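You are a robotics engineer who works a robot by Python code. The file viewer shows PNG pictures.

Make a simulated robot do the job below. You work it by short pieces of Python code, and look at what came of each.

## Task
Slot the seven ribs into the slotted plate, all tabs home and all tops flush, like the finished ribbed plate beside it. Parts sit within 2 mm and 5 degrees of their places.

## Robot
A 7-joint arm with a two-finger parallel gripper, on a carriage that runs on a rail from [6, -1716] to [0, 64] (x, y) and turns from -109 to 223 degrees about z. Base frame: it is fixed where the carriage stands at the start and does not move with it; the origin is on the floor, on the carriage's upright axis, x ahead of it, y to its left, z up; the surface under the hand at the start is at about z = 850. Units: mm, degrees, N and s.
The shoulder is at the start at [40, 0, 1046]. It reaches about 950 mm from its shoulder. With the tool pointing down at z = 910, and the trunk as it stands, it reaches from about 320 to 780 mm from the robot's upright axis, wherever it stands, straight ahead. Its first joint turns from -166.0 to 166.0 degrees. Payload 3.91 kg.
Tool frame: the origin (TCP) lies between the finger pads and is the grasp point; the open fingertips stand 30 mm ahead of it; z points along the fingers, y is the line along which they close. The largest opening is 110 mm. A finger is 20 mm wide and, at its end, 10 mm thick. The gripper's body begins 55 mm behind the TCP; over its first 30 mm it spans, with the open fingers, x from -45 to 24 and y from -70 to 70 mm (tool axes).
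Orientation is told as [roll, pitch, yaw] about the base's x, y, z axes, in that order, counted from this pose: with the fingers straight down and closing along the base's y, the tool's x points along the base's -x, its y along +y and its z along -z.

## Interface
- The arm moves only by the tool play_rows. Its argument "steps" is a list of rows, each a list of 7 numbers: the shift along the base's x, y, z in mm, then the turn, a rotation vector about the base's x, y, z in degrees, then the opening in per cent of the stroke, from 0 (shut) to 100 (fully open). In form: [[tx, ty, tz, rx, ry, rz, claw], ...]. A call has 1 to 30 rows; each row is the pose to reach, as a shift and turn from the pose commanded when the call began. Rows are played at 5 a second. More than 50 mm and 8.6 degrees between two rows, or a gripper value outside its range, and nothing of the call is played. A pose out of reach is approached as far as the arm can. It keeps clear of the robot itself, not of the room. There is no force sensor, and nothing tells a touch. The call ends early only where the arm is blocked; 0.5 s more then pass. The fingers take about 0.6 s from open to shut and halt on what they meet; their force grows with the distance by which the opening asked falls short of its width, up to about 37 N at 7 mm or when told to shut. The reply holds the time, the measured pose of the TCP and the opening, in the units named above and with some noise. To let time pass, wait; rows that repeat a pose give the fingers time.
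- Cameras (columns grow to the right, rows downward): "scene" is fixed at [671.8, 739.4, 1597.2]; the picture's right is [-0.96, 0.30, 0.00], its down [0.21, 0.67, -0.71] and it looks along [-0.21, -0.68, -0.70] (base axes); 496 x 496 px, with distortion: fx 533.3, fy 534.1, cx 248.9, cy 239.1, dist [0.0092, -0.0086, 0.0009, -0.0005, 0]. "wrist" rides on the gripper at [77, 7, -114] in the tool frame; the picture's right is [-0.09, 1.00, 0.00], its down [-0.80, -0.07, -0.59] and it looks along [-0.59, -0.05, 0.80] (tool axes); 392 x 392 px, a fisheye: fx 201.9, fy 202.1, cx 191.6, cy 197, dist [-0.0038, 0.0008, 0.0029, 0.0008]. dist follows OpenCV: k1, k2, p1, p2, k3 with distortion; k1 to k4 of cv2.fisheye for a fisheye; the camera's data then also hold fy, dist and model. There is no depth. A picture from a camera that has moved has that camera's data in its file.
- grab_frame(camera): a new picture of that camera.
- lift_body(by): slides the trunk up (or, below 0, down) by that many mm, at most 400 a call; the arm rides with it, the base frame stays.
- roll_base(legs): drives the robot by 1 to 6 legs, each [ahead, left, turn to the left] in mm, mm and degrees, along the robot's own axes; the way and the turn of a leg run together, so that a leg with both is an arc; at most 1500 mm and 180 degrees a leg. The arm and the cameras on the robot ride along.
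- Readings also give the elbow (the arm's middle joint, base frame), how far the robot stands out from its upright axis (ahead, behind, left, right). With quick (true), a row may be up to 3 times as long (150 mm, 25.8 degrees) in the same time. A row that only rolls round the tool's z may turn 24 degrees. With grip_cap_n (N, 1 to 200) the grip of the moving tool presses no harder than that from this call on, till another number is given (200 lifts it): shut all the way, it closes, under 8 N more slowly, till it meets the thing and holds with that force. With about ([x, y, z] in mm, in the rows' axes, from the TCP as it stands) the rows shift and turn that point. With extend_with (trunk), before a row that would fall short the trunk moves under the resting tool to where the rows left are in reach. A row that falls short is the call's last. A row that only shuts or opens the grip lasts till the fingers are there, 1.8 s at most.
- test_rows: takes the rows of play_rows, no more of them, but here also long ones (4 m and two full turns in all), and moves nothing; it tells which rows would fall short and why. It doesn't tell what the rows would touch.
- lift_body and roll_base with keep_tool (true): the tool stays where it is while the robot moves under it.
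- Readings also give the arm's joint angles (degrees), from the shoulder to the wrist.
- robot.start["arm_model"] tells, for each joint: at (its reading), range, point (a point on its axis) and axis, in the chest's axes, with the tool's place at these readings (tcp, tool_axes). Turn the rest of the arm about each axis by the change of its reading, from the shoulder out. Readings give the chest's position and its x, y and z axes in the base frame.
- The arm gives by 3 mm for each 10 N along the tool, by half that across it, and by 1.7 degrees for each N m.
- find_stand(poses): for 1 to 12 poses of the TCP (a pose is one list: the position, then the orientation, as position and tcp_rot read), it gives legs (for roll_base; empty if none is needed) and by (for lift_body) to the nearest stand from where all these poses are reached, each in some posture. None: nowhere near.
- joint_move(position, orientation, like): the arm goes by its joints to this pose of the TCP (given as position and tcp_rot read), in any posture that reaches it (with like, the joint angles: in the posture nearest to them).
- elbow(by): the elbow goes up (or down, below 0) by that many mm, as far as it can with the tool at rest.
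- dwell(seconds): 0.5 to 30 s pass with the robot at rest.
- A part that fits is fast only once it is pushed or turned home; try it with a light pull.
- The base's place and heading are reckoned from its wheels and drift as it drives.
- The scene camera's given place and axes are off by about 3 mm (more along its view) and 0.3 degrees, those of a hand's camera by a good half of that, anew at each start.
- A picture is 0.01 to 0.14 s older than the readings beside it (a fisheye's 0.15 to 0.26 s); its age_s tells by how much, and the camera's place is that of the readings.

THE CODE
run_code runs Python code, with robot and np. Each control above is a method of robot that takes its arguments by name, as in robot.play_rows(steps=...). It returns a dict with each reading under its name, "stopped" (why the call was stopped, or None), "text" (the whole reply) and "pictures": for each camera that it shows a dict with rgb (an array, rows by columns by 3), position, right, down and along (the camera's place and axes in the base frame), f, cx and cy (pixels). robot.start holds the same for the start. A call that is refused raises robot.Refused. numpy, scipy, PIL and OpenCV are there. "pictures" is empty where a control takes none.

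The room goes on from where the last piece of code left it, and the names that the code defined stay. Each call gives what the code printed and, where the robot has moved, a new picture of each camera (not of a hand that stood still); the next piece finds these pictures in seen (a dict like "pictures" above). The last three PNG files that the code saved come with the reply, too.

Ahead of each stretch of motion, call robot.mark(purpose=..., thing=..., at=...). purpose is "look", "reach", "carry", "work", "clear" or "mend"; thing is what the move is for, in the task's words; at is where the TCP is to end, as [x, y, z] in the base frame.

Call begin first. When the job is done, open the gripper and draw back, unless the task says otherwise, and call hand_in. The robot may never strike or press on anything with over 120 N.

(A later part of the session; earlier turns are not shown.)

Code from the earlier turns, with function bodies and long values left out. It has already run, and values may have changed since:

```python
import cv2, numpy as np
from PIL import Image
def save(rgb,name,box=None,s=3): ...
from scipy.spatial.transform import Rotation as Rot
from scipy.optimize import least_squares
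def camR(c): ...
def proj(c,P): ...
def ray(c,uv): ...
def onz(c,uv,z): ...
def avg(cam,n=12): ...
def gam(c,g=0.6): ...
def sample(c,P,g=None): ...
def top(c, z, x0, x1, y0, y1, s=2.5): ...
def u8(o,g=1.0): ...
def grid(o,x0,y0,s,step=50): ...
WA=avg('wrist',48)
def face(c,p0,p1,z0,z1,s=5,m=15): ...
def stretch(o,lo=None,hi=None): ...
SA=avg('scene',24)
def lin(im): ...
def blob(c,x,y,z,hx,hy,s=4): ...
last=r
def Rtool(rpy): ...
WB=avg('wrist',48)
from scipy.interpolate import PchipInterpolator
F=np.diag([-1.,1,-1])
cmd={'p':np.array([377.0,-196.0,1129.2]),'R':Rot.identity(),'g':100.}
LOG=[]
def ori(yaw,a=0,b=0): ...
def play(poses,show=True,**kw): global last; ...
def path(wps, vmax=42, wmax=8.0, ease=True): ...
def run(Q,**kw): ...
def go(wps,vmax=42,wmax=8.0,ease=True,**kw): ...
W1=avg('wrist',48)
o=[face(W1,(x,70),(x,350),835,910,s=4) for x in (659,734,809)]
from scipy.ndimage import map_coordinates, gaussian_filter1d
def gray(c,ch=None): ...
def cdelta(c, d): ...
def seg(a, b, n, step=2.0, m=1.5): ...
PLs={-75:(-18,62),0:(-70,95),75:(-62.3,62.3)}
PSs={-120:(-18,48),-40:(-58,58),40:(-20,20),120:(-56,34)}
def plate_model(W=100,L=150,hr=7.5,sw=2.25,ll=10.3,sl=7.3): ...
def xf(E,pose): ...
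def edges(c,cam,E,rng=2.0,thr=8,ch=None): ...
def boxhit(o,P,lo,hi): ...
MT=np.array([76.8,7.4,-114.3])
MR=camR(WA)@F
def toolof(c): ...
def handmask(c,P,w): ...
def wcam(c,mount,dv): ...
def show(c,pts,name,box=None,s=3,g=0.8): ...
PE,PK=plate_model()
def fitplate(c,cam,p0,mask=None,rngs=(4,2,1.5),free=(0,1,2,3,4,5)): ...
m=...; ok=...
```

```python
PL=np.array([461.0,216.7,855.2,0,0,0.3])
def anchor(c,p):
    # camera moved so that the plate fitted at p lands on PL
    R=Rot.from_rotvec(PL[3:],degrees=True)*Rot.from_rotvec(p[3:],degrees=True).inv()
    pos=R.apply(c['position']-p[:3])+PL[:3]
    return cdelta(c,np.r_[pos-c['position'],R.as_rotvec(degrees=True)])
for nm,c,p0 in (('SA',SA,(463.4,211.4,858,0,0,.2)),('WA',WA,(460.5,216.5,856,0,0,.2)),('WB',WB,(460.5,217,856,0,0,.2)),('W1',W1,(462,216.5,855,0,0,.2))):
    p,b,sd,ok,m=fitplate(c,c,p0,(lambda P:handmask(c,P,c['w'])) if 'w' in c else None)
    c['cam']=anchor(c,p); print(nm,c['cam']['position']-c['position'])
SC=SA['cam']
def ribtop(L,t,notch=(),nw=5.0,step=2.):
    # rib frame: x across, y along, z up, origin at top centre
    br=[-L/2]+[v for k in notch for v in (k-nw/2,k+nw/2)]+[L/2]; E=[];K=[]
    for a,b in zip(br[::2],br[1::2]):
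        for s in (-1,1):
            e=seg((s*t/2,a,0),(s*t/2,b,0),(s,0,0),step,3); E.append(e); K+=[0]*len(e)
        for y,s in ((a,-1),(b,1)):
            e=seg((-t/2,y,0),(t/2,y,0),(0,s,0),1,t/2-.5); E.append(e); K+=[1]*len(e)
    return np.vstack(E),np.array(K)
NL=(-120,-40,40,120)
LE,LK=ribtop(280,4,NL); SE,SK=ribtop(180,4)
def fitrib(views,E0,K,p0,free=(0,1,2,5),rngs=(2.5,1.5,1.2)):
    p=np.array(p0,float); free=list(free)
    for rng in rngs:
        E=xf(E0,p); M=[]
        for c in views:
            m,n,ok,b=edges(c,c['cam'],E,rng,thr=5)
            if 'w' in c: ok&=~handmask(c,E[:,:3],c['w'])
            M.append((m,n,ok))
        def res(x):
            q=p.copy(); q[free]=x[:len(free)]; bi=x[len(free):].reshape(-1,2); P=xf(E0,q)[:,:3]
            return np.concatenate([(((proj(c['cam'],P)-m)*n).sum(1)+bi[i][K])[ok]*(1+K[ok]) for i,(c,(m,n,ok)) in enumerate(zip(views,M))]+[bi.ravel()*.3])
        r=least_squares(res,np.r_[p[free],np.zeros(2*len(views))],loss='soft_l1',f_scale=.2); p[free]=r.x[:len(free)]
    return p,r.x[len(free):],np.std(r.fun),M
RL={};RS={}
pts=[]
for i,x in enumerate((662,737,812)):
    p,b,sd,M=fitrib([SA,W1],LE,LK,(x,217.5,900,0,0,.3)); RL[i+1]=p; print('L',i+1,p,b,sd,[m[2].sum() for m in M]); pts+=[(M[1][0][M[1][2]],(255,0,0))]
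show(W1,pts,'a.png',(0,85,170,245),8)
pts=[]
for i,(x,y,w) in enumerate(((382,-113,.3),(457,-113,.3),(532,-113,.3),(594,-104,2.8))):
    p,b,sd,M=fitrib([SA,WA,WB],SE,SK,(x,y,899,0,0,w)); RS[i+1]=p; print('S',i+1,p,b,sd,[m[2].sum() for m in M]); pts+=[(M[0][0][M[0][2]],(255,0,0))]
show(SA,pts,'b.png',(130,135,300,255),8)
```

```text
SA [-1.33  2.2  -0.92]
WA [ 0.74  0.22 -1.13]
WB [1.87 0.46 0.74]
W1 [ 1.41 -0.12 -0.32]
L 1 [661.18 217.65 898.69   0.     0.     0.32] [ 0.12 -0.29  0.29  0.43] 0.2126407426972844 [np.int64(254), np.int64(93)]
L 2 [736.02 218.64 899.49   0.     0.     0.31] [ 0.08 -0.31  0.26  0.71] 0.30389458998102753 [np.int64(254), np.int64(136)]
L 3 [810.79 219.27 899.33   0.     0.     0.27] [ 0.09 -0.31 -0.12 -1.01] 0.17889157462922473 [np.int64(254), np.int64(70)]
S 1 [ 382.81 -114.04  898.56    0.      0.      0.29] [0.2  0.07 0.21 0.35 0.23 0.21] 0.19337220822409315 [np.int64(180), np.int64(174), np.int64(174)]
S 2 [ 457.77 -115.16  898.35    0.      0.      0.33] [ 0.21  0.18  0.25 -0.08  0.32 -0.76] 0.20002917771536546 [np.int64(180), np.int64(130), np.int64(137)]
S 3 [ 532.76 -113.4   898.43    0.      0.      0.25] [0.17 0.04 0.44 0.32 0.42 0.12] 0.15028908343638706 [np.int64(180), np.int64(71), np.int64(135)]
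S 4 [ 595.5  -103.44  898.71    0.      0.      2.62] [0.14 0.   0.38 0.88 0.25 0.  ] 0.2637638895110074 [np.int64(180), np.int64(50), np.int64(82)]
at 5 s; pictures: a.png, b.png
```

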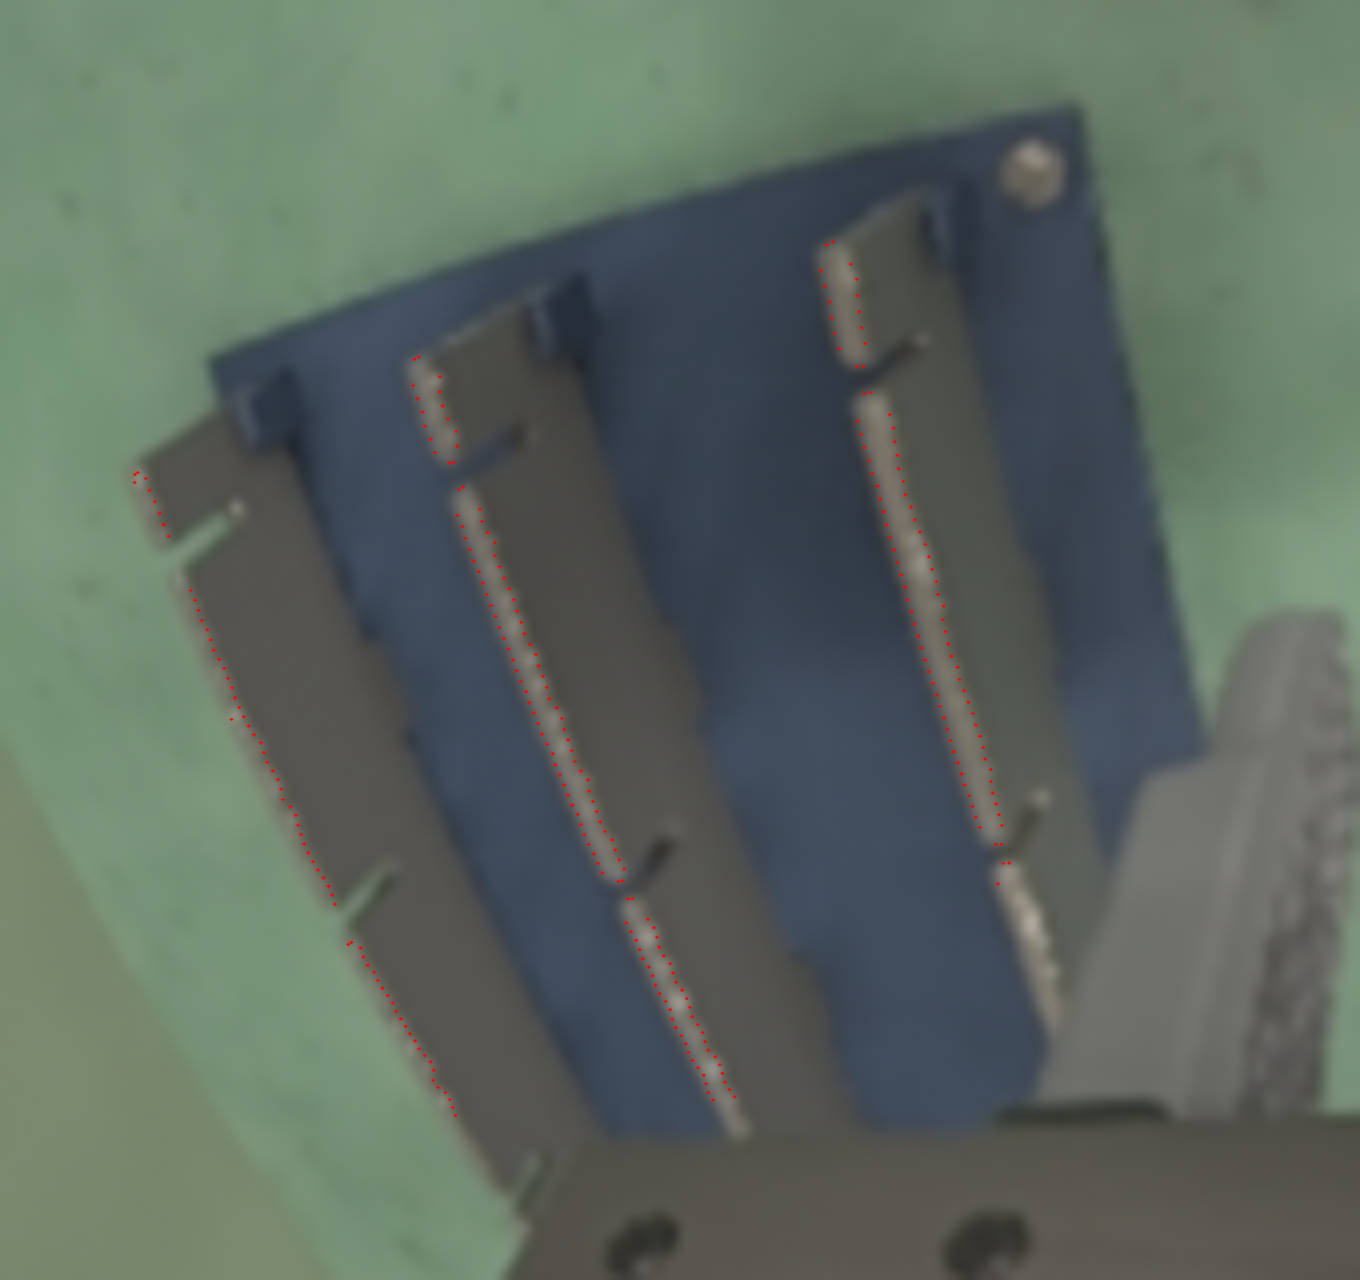

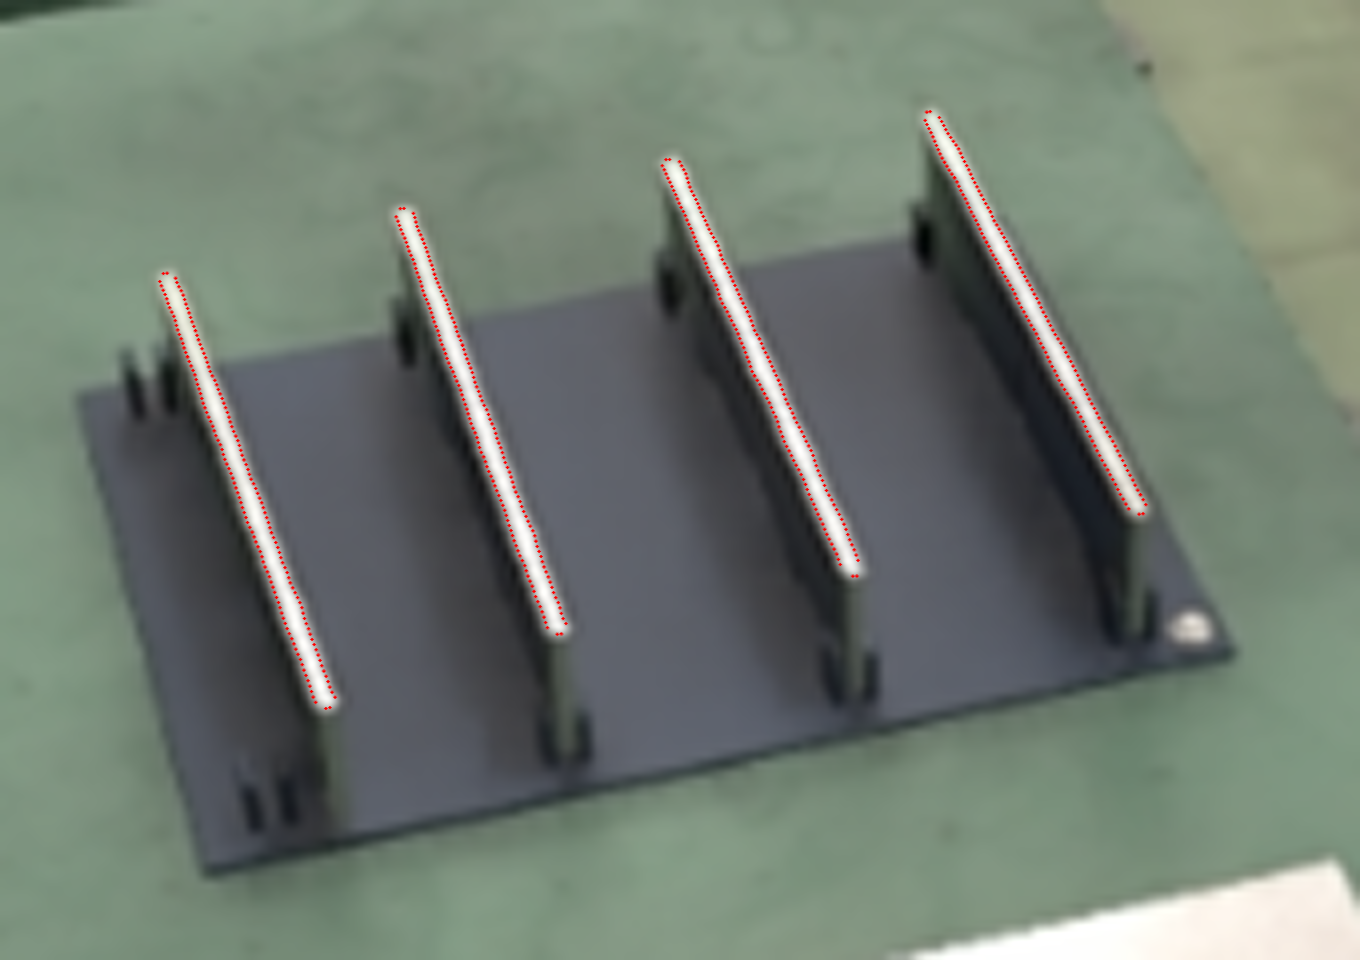

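```python
robot.mark(purpose="reach",thing="first long rib",at=[661,207.6,903])
go([((650,197,955),(90.3,0,0),28),((661,207.6,932),(90.3,0,0),28),((661,207.6,903),(90.3,0,0),28)])
W2=avg('wrist',32); S2=avg('scene',8); W2['w']=31
print(toolof(W2)[0],Rot.from_matrix(toolof(W2)[1]@F).as_euler('xyz',degrees=True))
E=xf(LE,RL[1]); 
show(W2,[(proj(W2,E[:,:3])[::3],(255,0,0))],'a.png',(100,0,290,240),6)
o=[face(dict(W1['cam']),(RL[i][0]-2+.75,RL[i][1]-140),(RL[i][0]-2-.75,RL[i][1]+140),845,905,s=5,m=10) for i in (1,2,3)]
Image.fromarray(stretch(np.vstack(o),20,120)).save('b.png')
```

```text
t 6.2 cmd [661.  207.6 903. ] [ 0.   0.  90.3] | pos [658.7, 208.2, 903.6] [0.0, 0.0, 90.0] w 31.1 stop None q [0.1, 51.0, 23.0, 73.2, -20.4, 59.7, -64.6] chest [-0.5, 63.2, 1046.3]
[660.72 208.98 902.15] [ 0.01 -0.19 90.04]
at 6 s; pictures: scene, wrist, a.png, b.png
```

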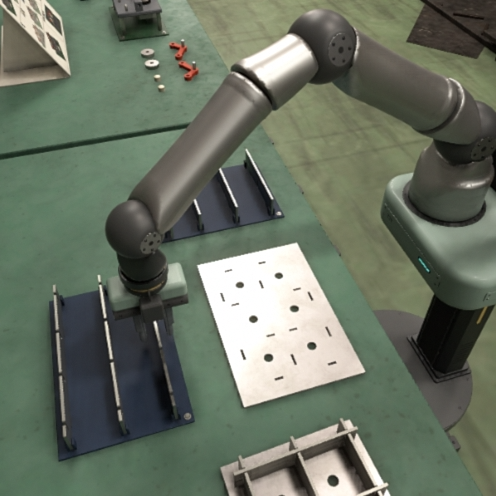

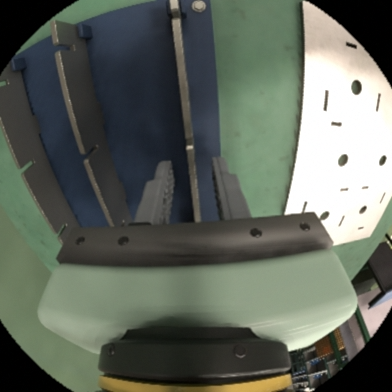

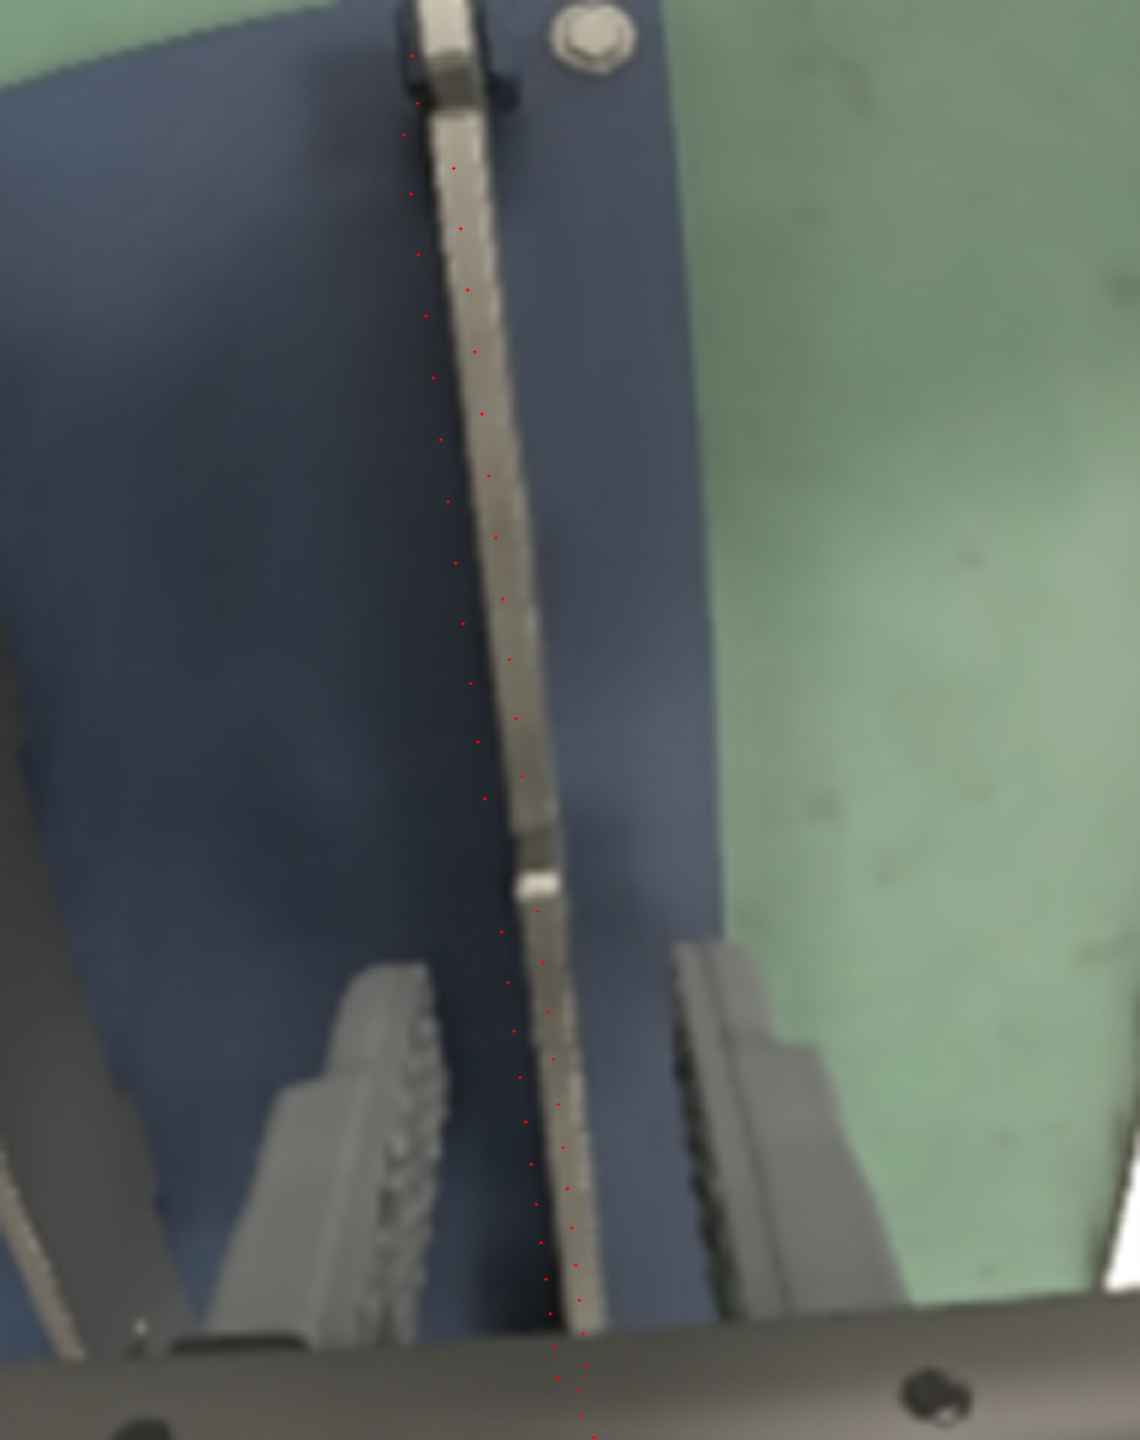

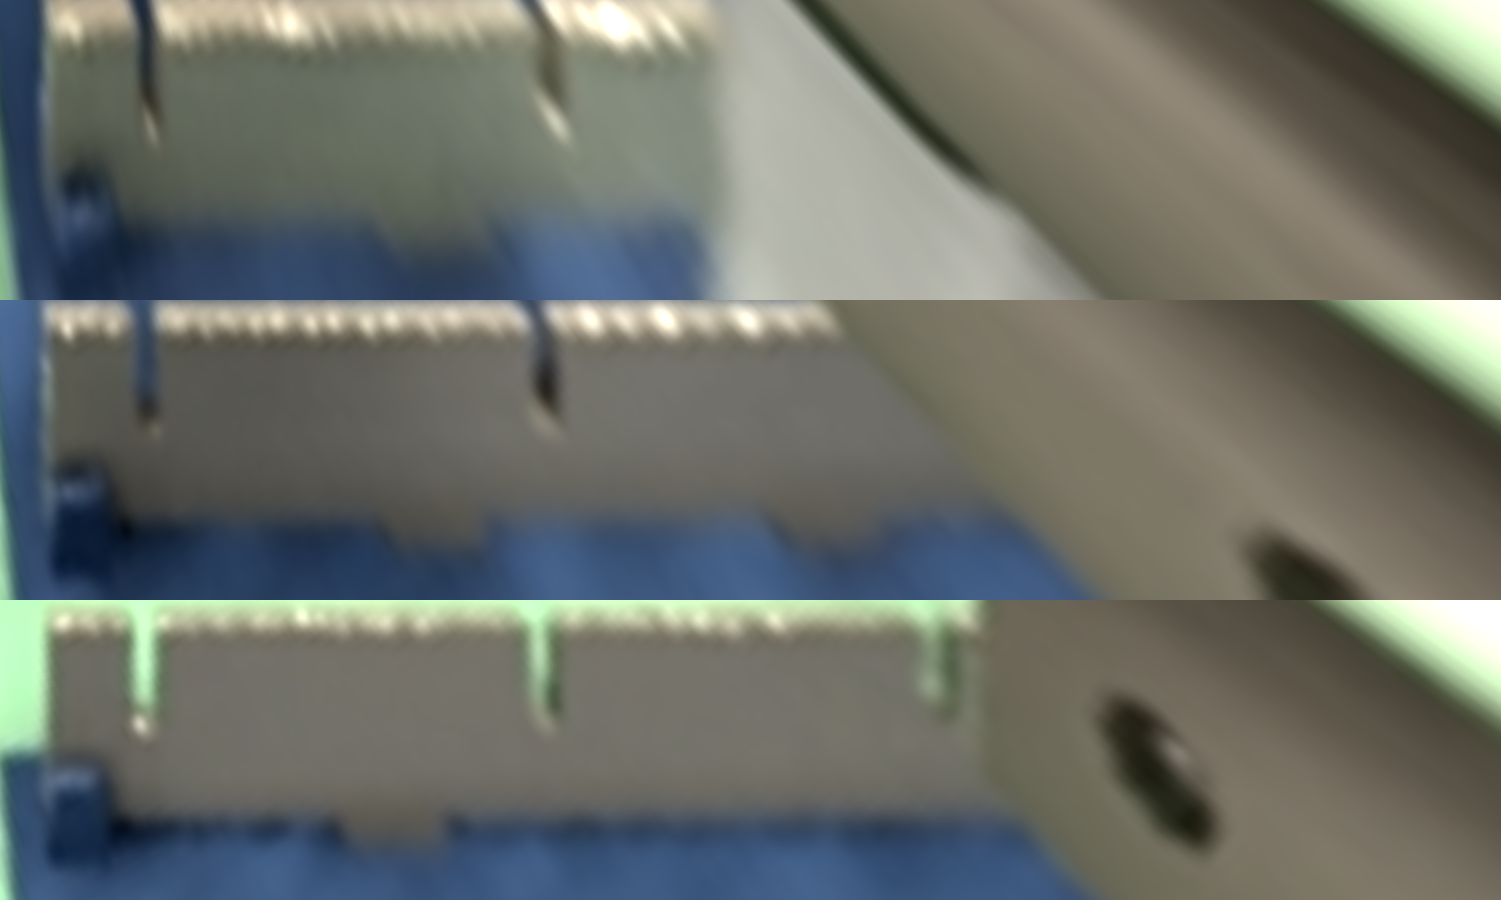

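```python
def toolcam(c):
    o={k:c[k] for k in ('f','fy','cx','cy','dist','model','img','rgb')}
    o.update(position=MT.copy(),right=MR[0],down=MR[1],along=MR[2]); return o
TC=toolcam(W2)
for uv in ((170.6,160.3),(212.2,157.0)):
    print('tip corner in tool frame at z=30',onz(TC,np.array(uv),30.))
p,b,sd,ok,m=fitplate(W2,W2,(459.5,216.7,855,0,0,.3),lambda P:handmask(W2,P,31)); print(p,b,sd,ok.sum())
W2['cam']=anchor(W2,p); print('anchored tool',toolof(W2['cam'])[0],Rot.from_matrix(toolof(W2['cam'])[1]@F).as_euler('xyz',degrees=True))
show(W2,[(m[ok],(255,0,0))],'a.png',(270,0,392,250),6)
# rib top edges, back-projected to the tool frame
g=W2['img']@np.array([.45,.25,.3])
from scipy.ndimage import map_coordinates as mc
for v in (25,45,65,85,105,125,160,180,200,215):
    u0=175+(v-20)*.115; us=np.arange(u0-9,u0+9,.1); pr=np.mean([mc(g,[np.full_like(us,v+k),us+k*.115],order=3) for k in (-3,-2,-1,0,1,2,3)],0); gr=np.gradient(pr)
    a,b=us[gr.argmax()],us[gr.argmin()]
    A,B=onz(TC,np.array([a,v]),4.),onz(TC,np.array([b,v]),4.); A2,B2=onz(W2['cam'],np.array([a,v]),899.),onz(W2['cam'],np.array([b,v]),899.)
    print(v,(A+B)/2,round(B[1]-A[1],2),(A2+B2)/2)
save(gam(S2,.7),'b.png',(100,250,210,400),8)
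```

```text
tip corner in tool frame at z=30 [  8.08 -15.3   30.  ]
tip corner in tool frame at z=30 [ 8.04 17.7  30.  ]
[458.96 216.92 853.28   0.14  -0.08   0.32] [0.43 0.14 0.32] 0.1643714012797278 208
anchored tool [662.82 208.81 903.82] [ 0.09 -0.05 90.02]
25 [103.49   1.53   4.  ] 4.28 [661.37 105.15 899.  ]
45 [91.34  1.57  4.  ] 4.17 [661.32 117.38 899.  ]
65 [79.45  1.68  4.  ] 4.3 [661.21 129.34 899.  ]
85 [67.59  1.97  4.  ] 4.68 [660.91 141.28 899.  ]
105 [55.57  1.94  4.  ] 4.53 [660.93 153.38 899.  ]
125 [43.1  2.2  4. ] 5.06 [660.67 165.93 899.  ]
160 [19.42  1.83  4.  ] 4.26 [661.03 189.79 899.  ]
180 [4.05 2.09 4.  ] 4.79 [660.77 205.26 899.  ]
200 [-13.3    2.24   4.  ] 4.7 [660.6  222.75 899.  ]
215 [-28.11   2.26   4.  ] 5.07 [660.59 237.68 899.  ]
at 6 s; pictures: a.png, b.png
```

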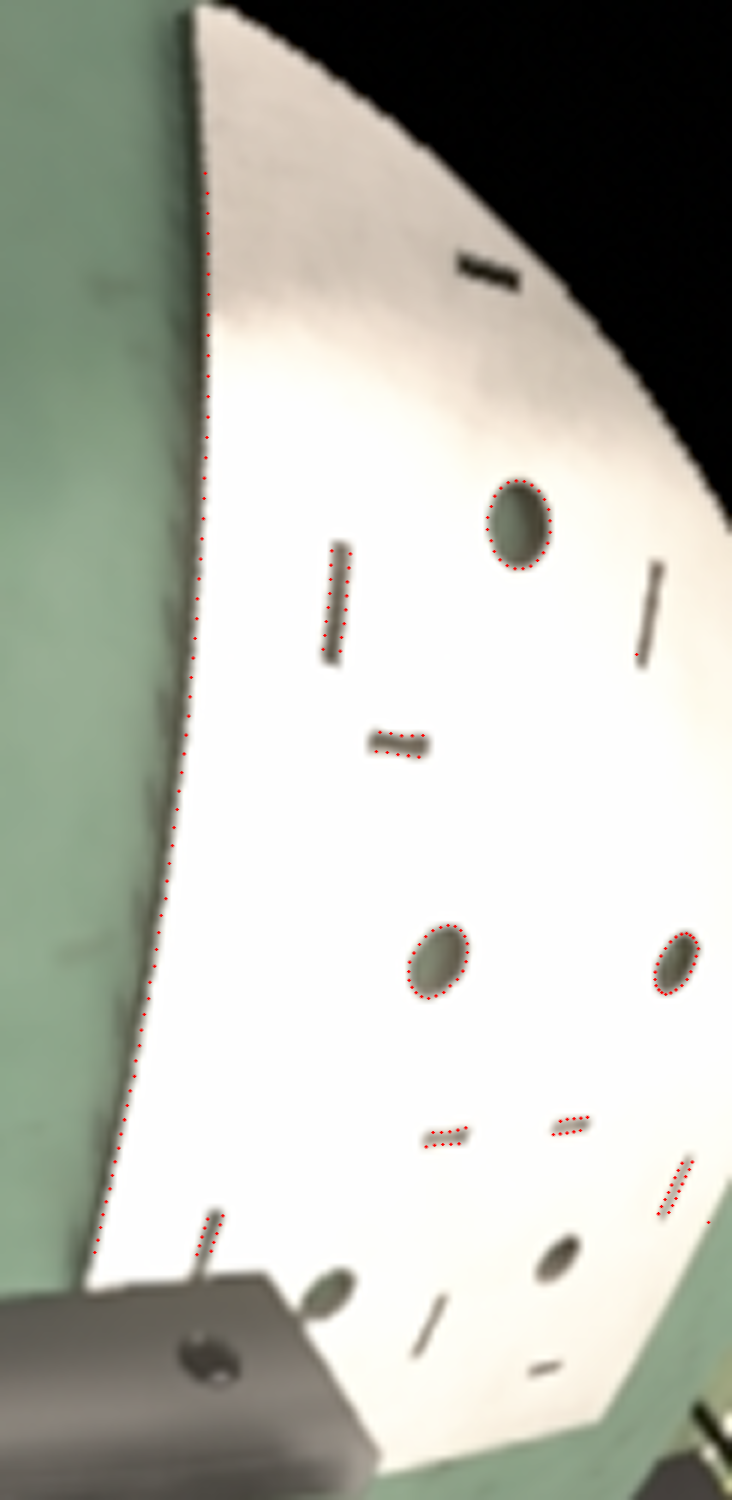

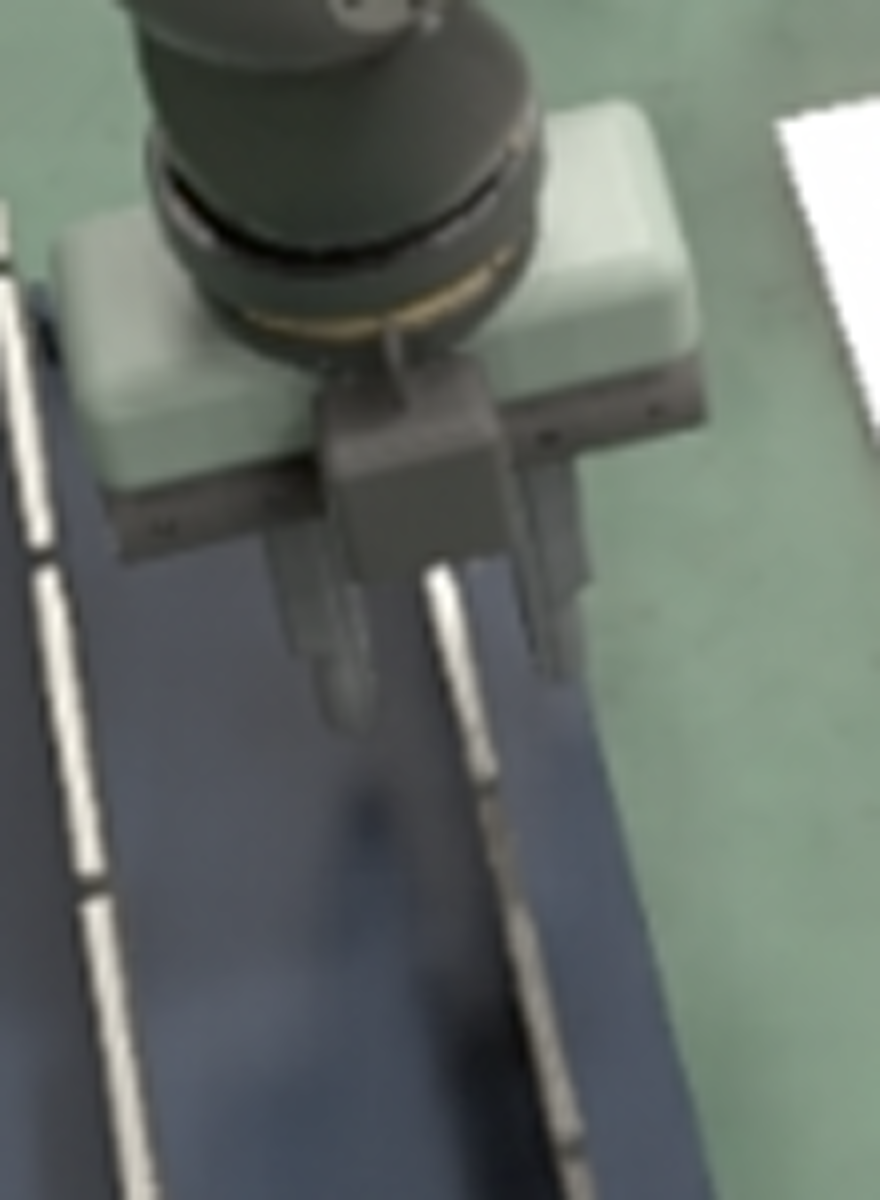

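```python
def grip(g,n=1,**kw):
    return run([list(cmd['p'])+list(cmd['o'])+[g]]*n,**kw)
grip(0)
robot.mark(purpose="carry",thing="first long rib",at=[535.7,207.1,898])
go([((661,207.6,926),(90.3,0,0),0),((640,207.6,940),(90.3,0,0),0),((555,207.2,930),(90.3,0,0),0),((535.7,207.1,907.5),(90.3,0,0),0)],vmax=30)
W3=avg('wrist',32); S3=avg('scene',8); W3['w']=4
save(gam(W3,.9),'a.png',(40,0,392,250),4)
save(gam(S3,.9),'b.png',(170,230,330,420),7)
```

```text
t 6.8 cmd [661.  207.6 903. ] [ 0.   0.  90.3] | pos [658.4, 208.0, 903.9] [0.1, 0.0, 90.1] w 4.0 stop None q [0.1, 51.1, 23.0, 73.1, -20.4, 59.9, -64.7] chest [-0.6, 63.2, 1046.2]
t 8.8 cmd [535.7 207.1 907.5] [ 0.   0.  90.3] | pos [535.2, 206.4, 907.7] [-0.1, 0.0, 90.0] w 4.0 stop None q [3.3, 35.2, 25.6, 103.2, -20.2, 46.0, -57.7] chest [0.2, 63.6, 1044.9]
at 9 s; pictures: scene, wrist, a.png, b.png
```

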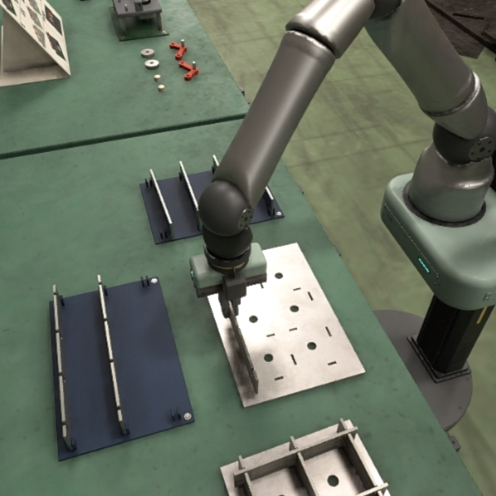

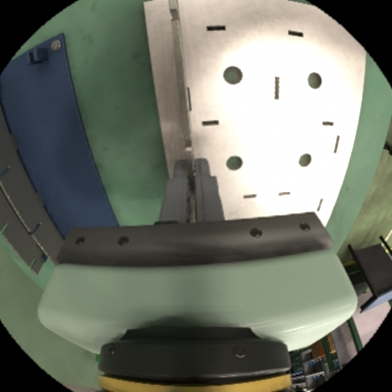

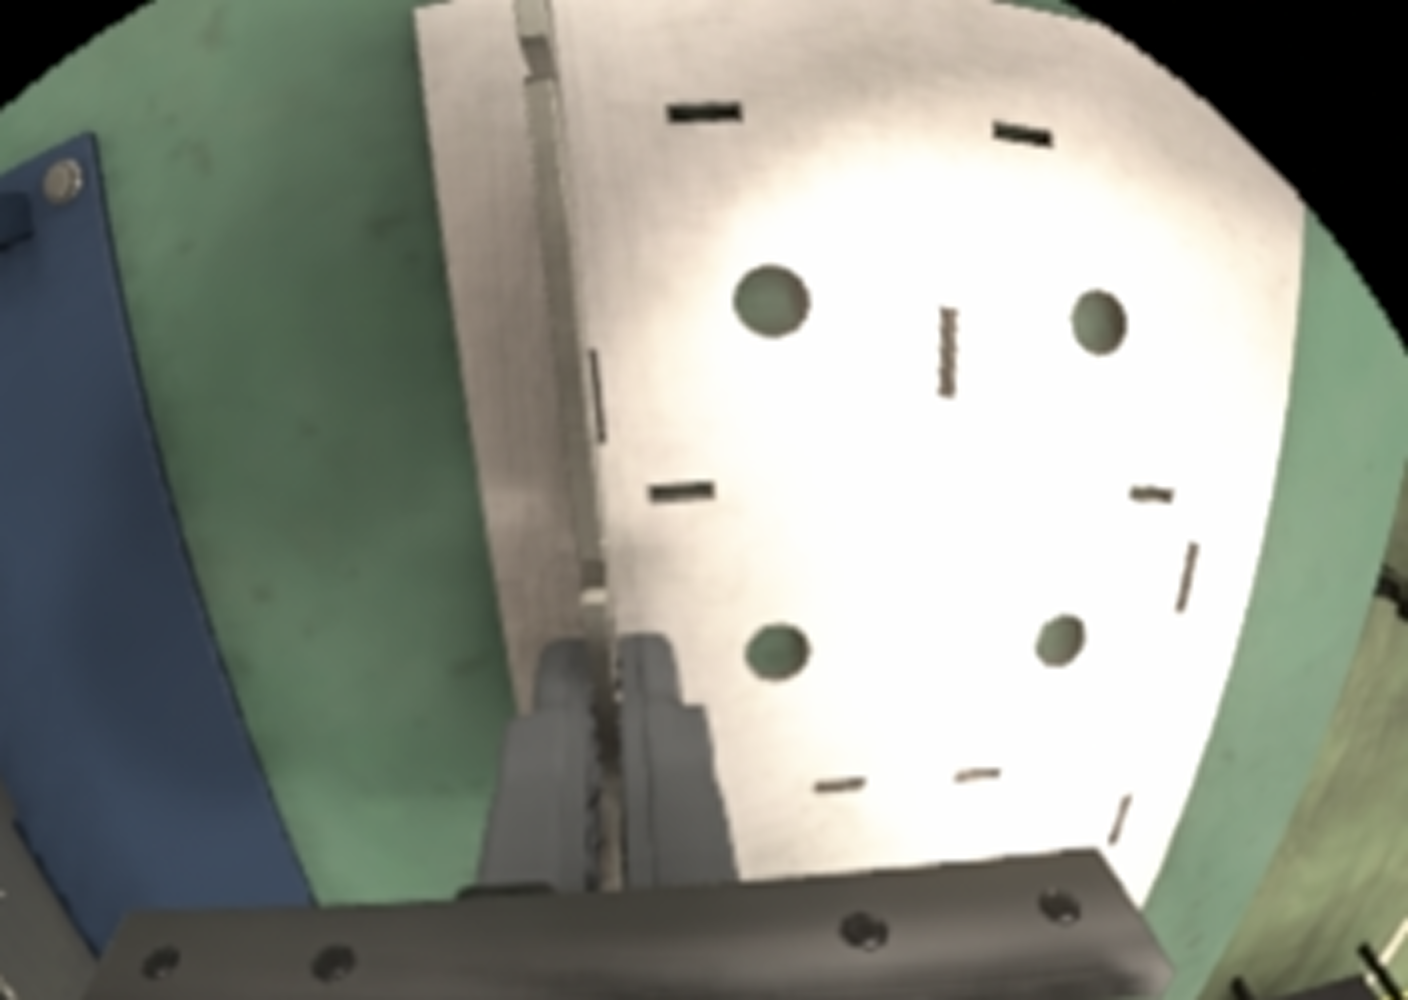

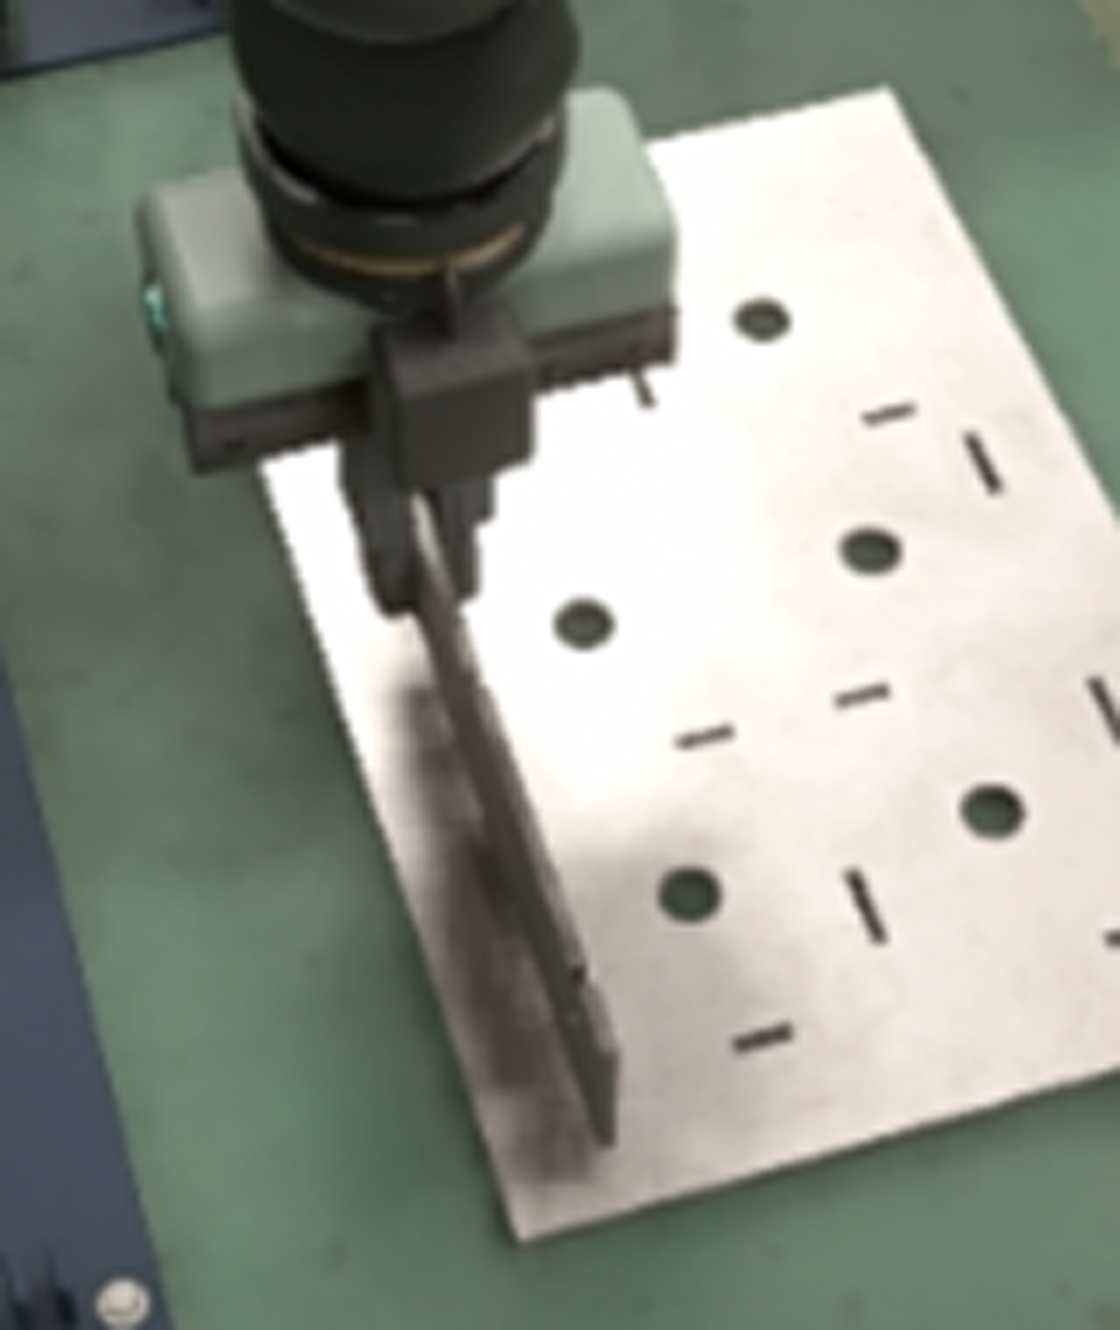

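```python
placed=[]   # boxes in plate frame
def toplate(P): return Rot.from_rotvec(PL[3:],degrees=True).inv().apply(np.asarray(P)-PL[:3])
def fromplate(P): return Rot.from_rotvec(PL[3:],degrees=True).apply(P)+PL[:3]
def wmask(c,held=True):
    def f(P):
        m=handmask(c,P,c['w'])
        p,Rt=toolof(c)
        if held: m|=boxhit(MT,(P-p)@Rt,(-170,-3.5,2),(170,6,49))
        for lo,hi in placed: m|=boxhit(toplate(c['position']),toplate(P),lo,hi)
        return m
    return f
def locate(c,held=True,p0=None,verbose=True):
    p,b,sd,ok,m=fitplate(c,c,PL+[-1,0,-1,0,0,0] if p0 is None else p0,wmask(c,held))
    c['cam']=anchor(c,p); c['pts']=m[ok]; t,Rt=toolof(c['cam']); c['tool']=(t,Rt)
    if verbose: print('plate fit',p,b,round(sd,3),ok.sum(),'| tool',t,Rot.from_matrix(Rt@F).as_euler('xyz',degrees=True),'in plate',toplate(t))
    return t,Rt
locate(W3)
TC=toolcam(W3)
def tooltop(c,z=4.,s=10,x0=-40,x1=122):
    X,Y=np.meshgrid(np.arange(x1,x0,-1/s),np.arange(12,-10,-1/s))
    return sample(toolcam(c),np.stack([X,Y,np.full_like(X,z)],-1))
o3=tooltop(W3,s=9); o2=tooltop(W2,s=9)
Image.fromarray(np.vstack([u8(o2,.8),u8(o3,1.2)])).save('a.png')
X,Y=np.meshgrid(np.arange(60,90,.1),np.arange(-85,-25,.1))
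o=u8(sample(W3['cam'],fromplate(np.stack([X,Y,0*X],-1).reshape(-1,3)).reshape(X.shape+(3,)))).copy()
cv2.rectangle(o,(int((75-2.25-60)*10),int((-62.3-10.3+85)*10)),(int((75+2.25-60)*10),int((-62.3+10.3+85)*10)),(255,0,0),1)
Image.fromarray(cv2.resize(o,None,fx=2,fy=2)).save('b.png')
show(W3,[(W3['pts'],(255,0,0))],'c.png',(130,0,392,240),5,1)
ys=np.arange(12,-10,-1/9); xs=np.arange(122,-40,-1/9)
for x0,x1 in ((118,116),(108,98),(98,88),(88,78),(78,68),(68,58),(58,48),(48,38),(31,29.5),(27,18)):
    pr=o3[:,(xs<x0)&(xs>x1)].mean((1,2)); gr=np.gradient(pr); i=np.argmin(np.where((ys<5.5)&(ys>2),gr,9)); j=np.argmax(np.where((ys<1)&(ys>-2.5),abs(gr),-9))
    print(x0,x1,ys[i].round(2),ys[j].round(2),((ys[i]+ys[j])/2).round(2),gr[i].round(2),gr[j].round(2))
```

```text
plate fit [459.9  217.49 855.66   0.05   0.04   0.38] [ 0.3  -0.01  0.42] 0.15 300 | tool [538.06 206.95 907.81] [-0.16  0.06 90.02] in plate [ 77.01 -10.15  52.61]
118 116 3.89 -1.33 1.28 -8.11 7.26
108 98 3.89 -1.22 1.33 -5.09 3.94
98 88 2.33 -1.11 0.61 -3.9 2.17
88 78 2.67 -1.33 0.67 -4.47 2.18
78 68 2.67 -1.22 0.72 -4.72 1.89
68 58 4.89 -1.33 1.78 -12.05 1.55
58 48 5.0 -1.67 1.67 -8.47 0.92
48 38 2.78 -1.56 0.61 -5.17 0.96
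31 29.5 3.0 -0.78 1.11 -7.72 2.33
27 18 3.89 -1.22 1.33 -2.43 -0.78
at 9 s; pictures: a.png, b.png, c.png
```

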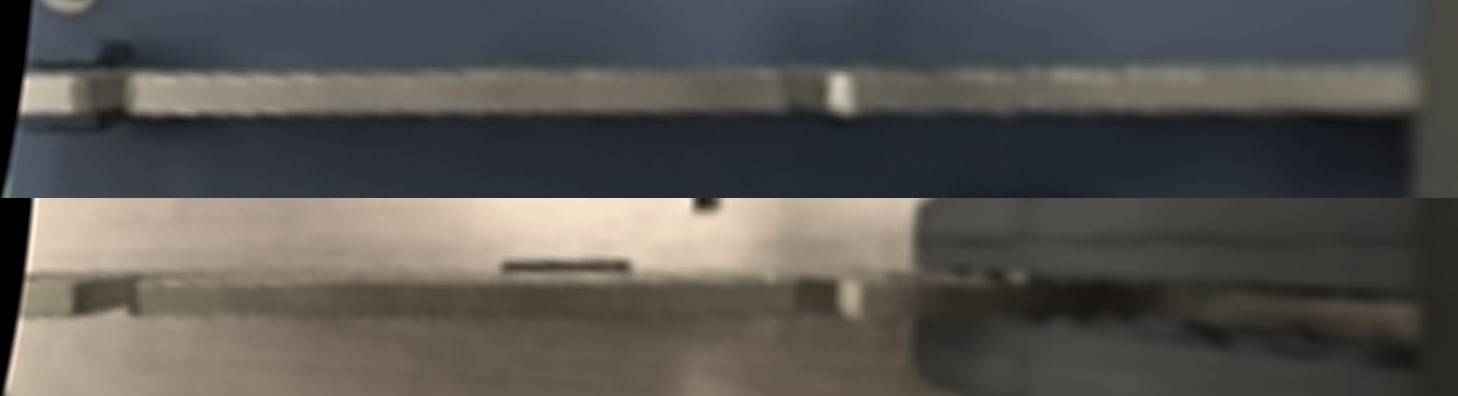

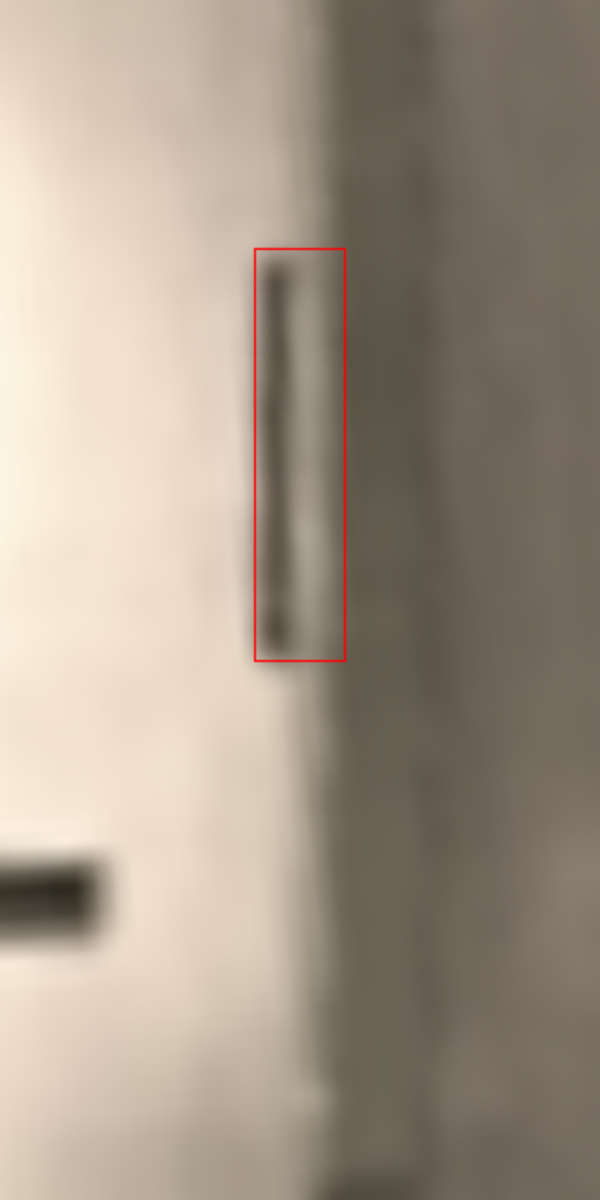

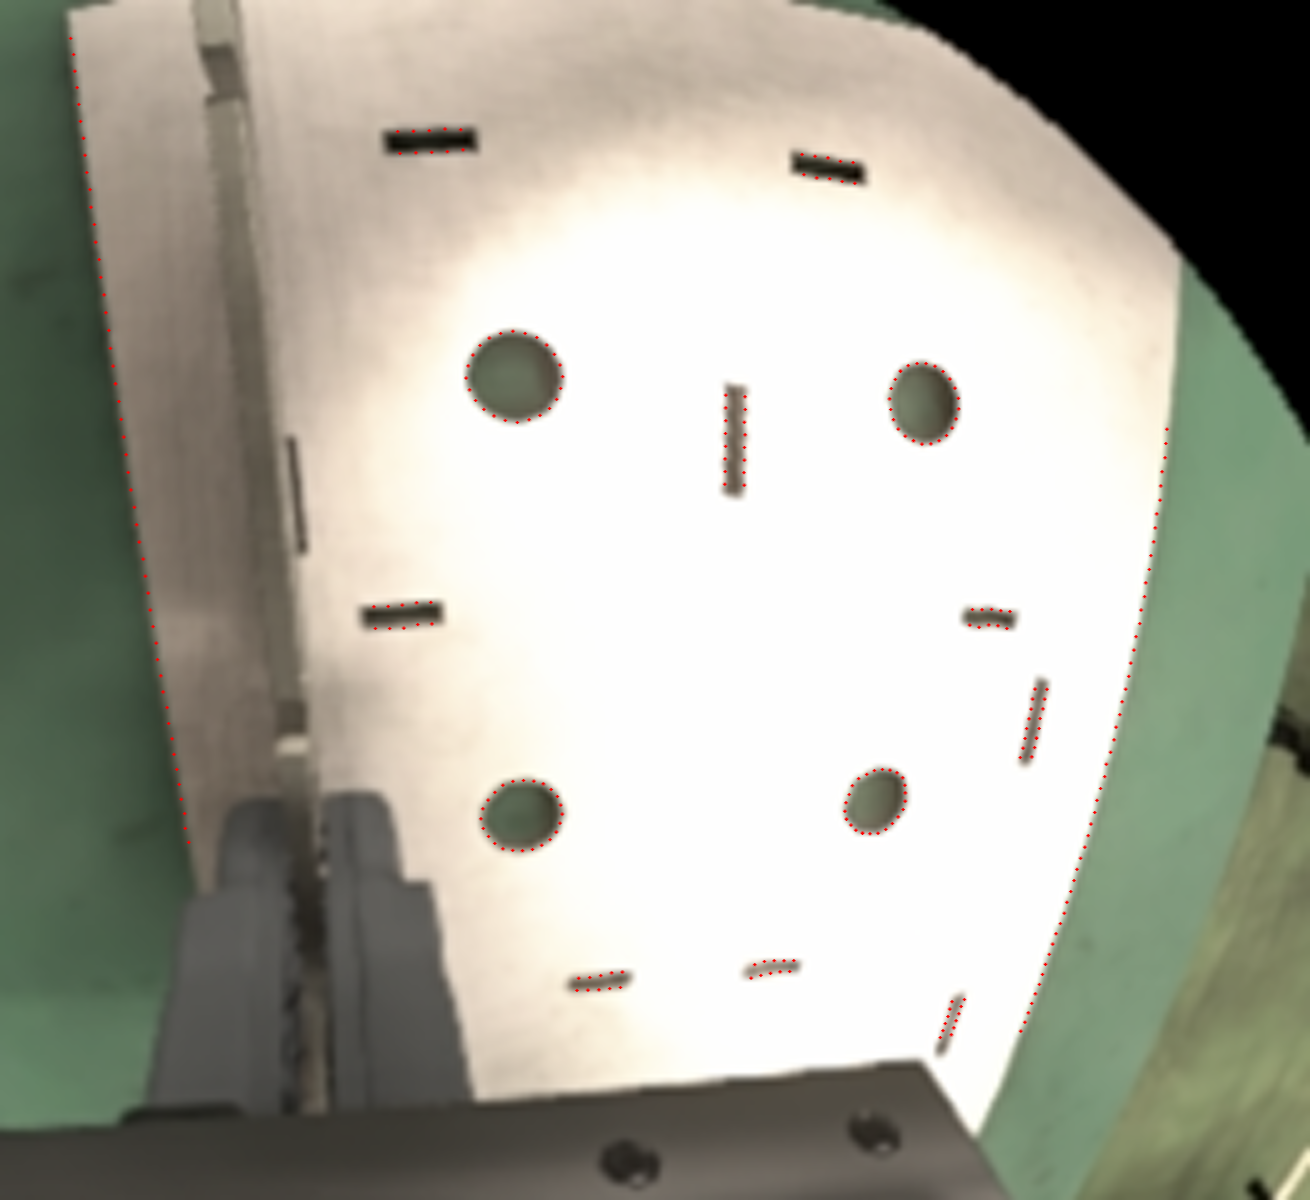

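```python
def nudge(d=(0,0,0),do=(0,0,0),n=2,g=None,**kw):
    a=np.r_[cmd['p'],cmd['o'],cmd['g']]; b=a+np.r_[d,do,0]
    if g is not None: b[6]=g
    return run([a+(b-a)*(i+1)/n for i in range(n)],**kw)
def look(w=4,n=24,held=True):
    c=avg('wrist',n); c['w']=w; locate(c,held); return c
def ribstate(c,xc,zt=4.,y0=0.75):
    t,Rt=c['tool']; out=[]
    ctr=toplate(t+Rt@np.array([xc,y0,zt+43.5])); e=Rot.from_rotvec(PL[3:],degrees=True).inv().apply(Rt[:,0]); up=Rot.from_rotvec(PL[3:],degrees=True).inv().apply(-Rt[:,2])
    print('rib bottom centre in plate',ctr,'axis(deg)',np.degrees(e-np.round(e)),'up(deg)',np.degrees(up[:2]))
    return ctr,e
nudge((-1.2,0,-3.5),(0.3,0,0))
W4=look(); ribstate(W4,-10.2)
def slotview(c,x,y,name,long=True,s=20):
    hx,hy=(12,25) if long else (25,12)
    X,Y=np.meshgrid(np.arange(x-hx,x+hx,1/s),np.arange(y-hy,y+hy,1/s))
    o=u8(sample(c['cam'],fromplate(np.stack([X,Y,0*X],-1).reshape(-1,3)).reshape(X.shape+(3,)))).copy()
    a,b=(2.25,10.3) if long else (7.3,2.25)
    cv2.rectangle(o,(int((hx-a)*s),int((hy-b)*s)),(int((hx+a)*s),int((hy+b)*s)),(255,0,0),1)
    if name: Image.fromarray(o).save(name)
    return o
slotview(W4,75,-62.3,'a.png')
```

```text
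t 9.5 cmd [534.5 207.1 904. ] [ 0.   0.  90.6] | pos [534.5, 207.6, 902.9] [0.1, 0.0, 90.3] w 4.0 stop None q [3.2, 35.5, 25.5, 103.3, -20.4, 45.7, -57.8] chest [0.2, 63.6, 1045.0]
plate fit [458.41 216.67 854.32   0.17   0.08   0.2 ] [ 0.26 -0.02  0.44] 0.144 297 | tool [537.69 207.36 905.08] [-0.11  0.13 90.56] in plate [76.64 -9.74 49.88]
rib bottom centre in plate [75.93  0.35  2.35] axis(deg) [0.26 0.   0.13] up(deg) [-0.11  0.13]
at 9 s; pictures: scene, wrist, a.png
```

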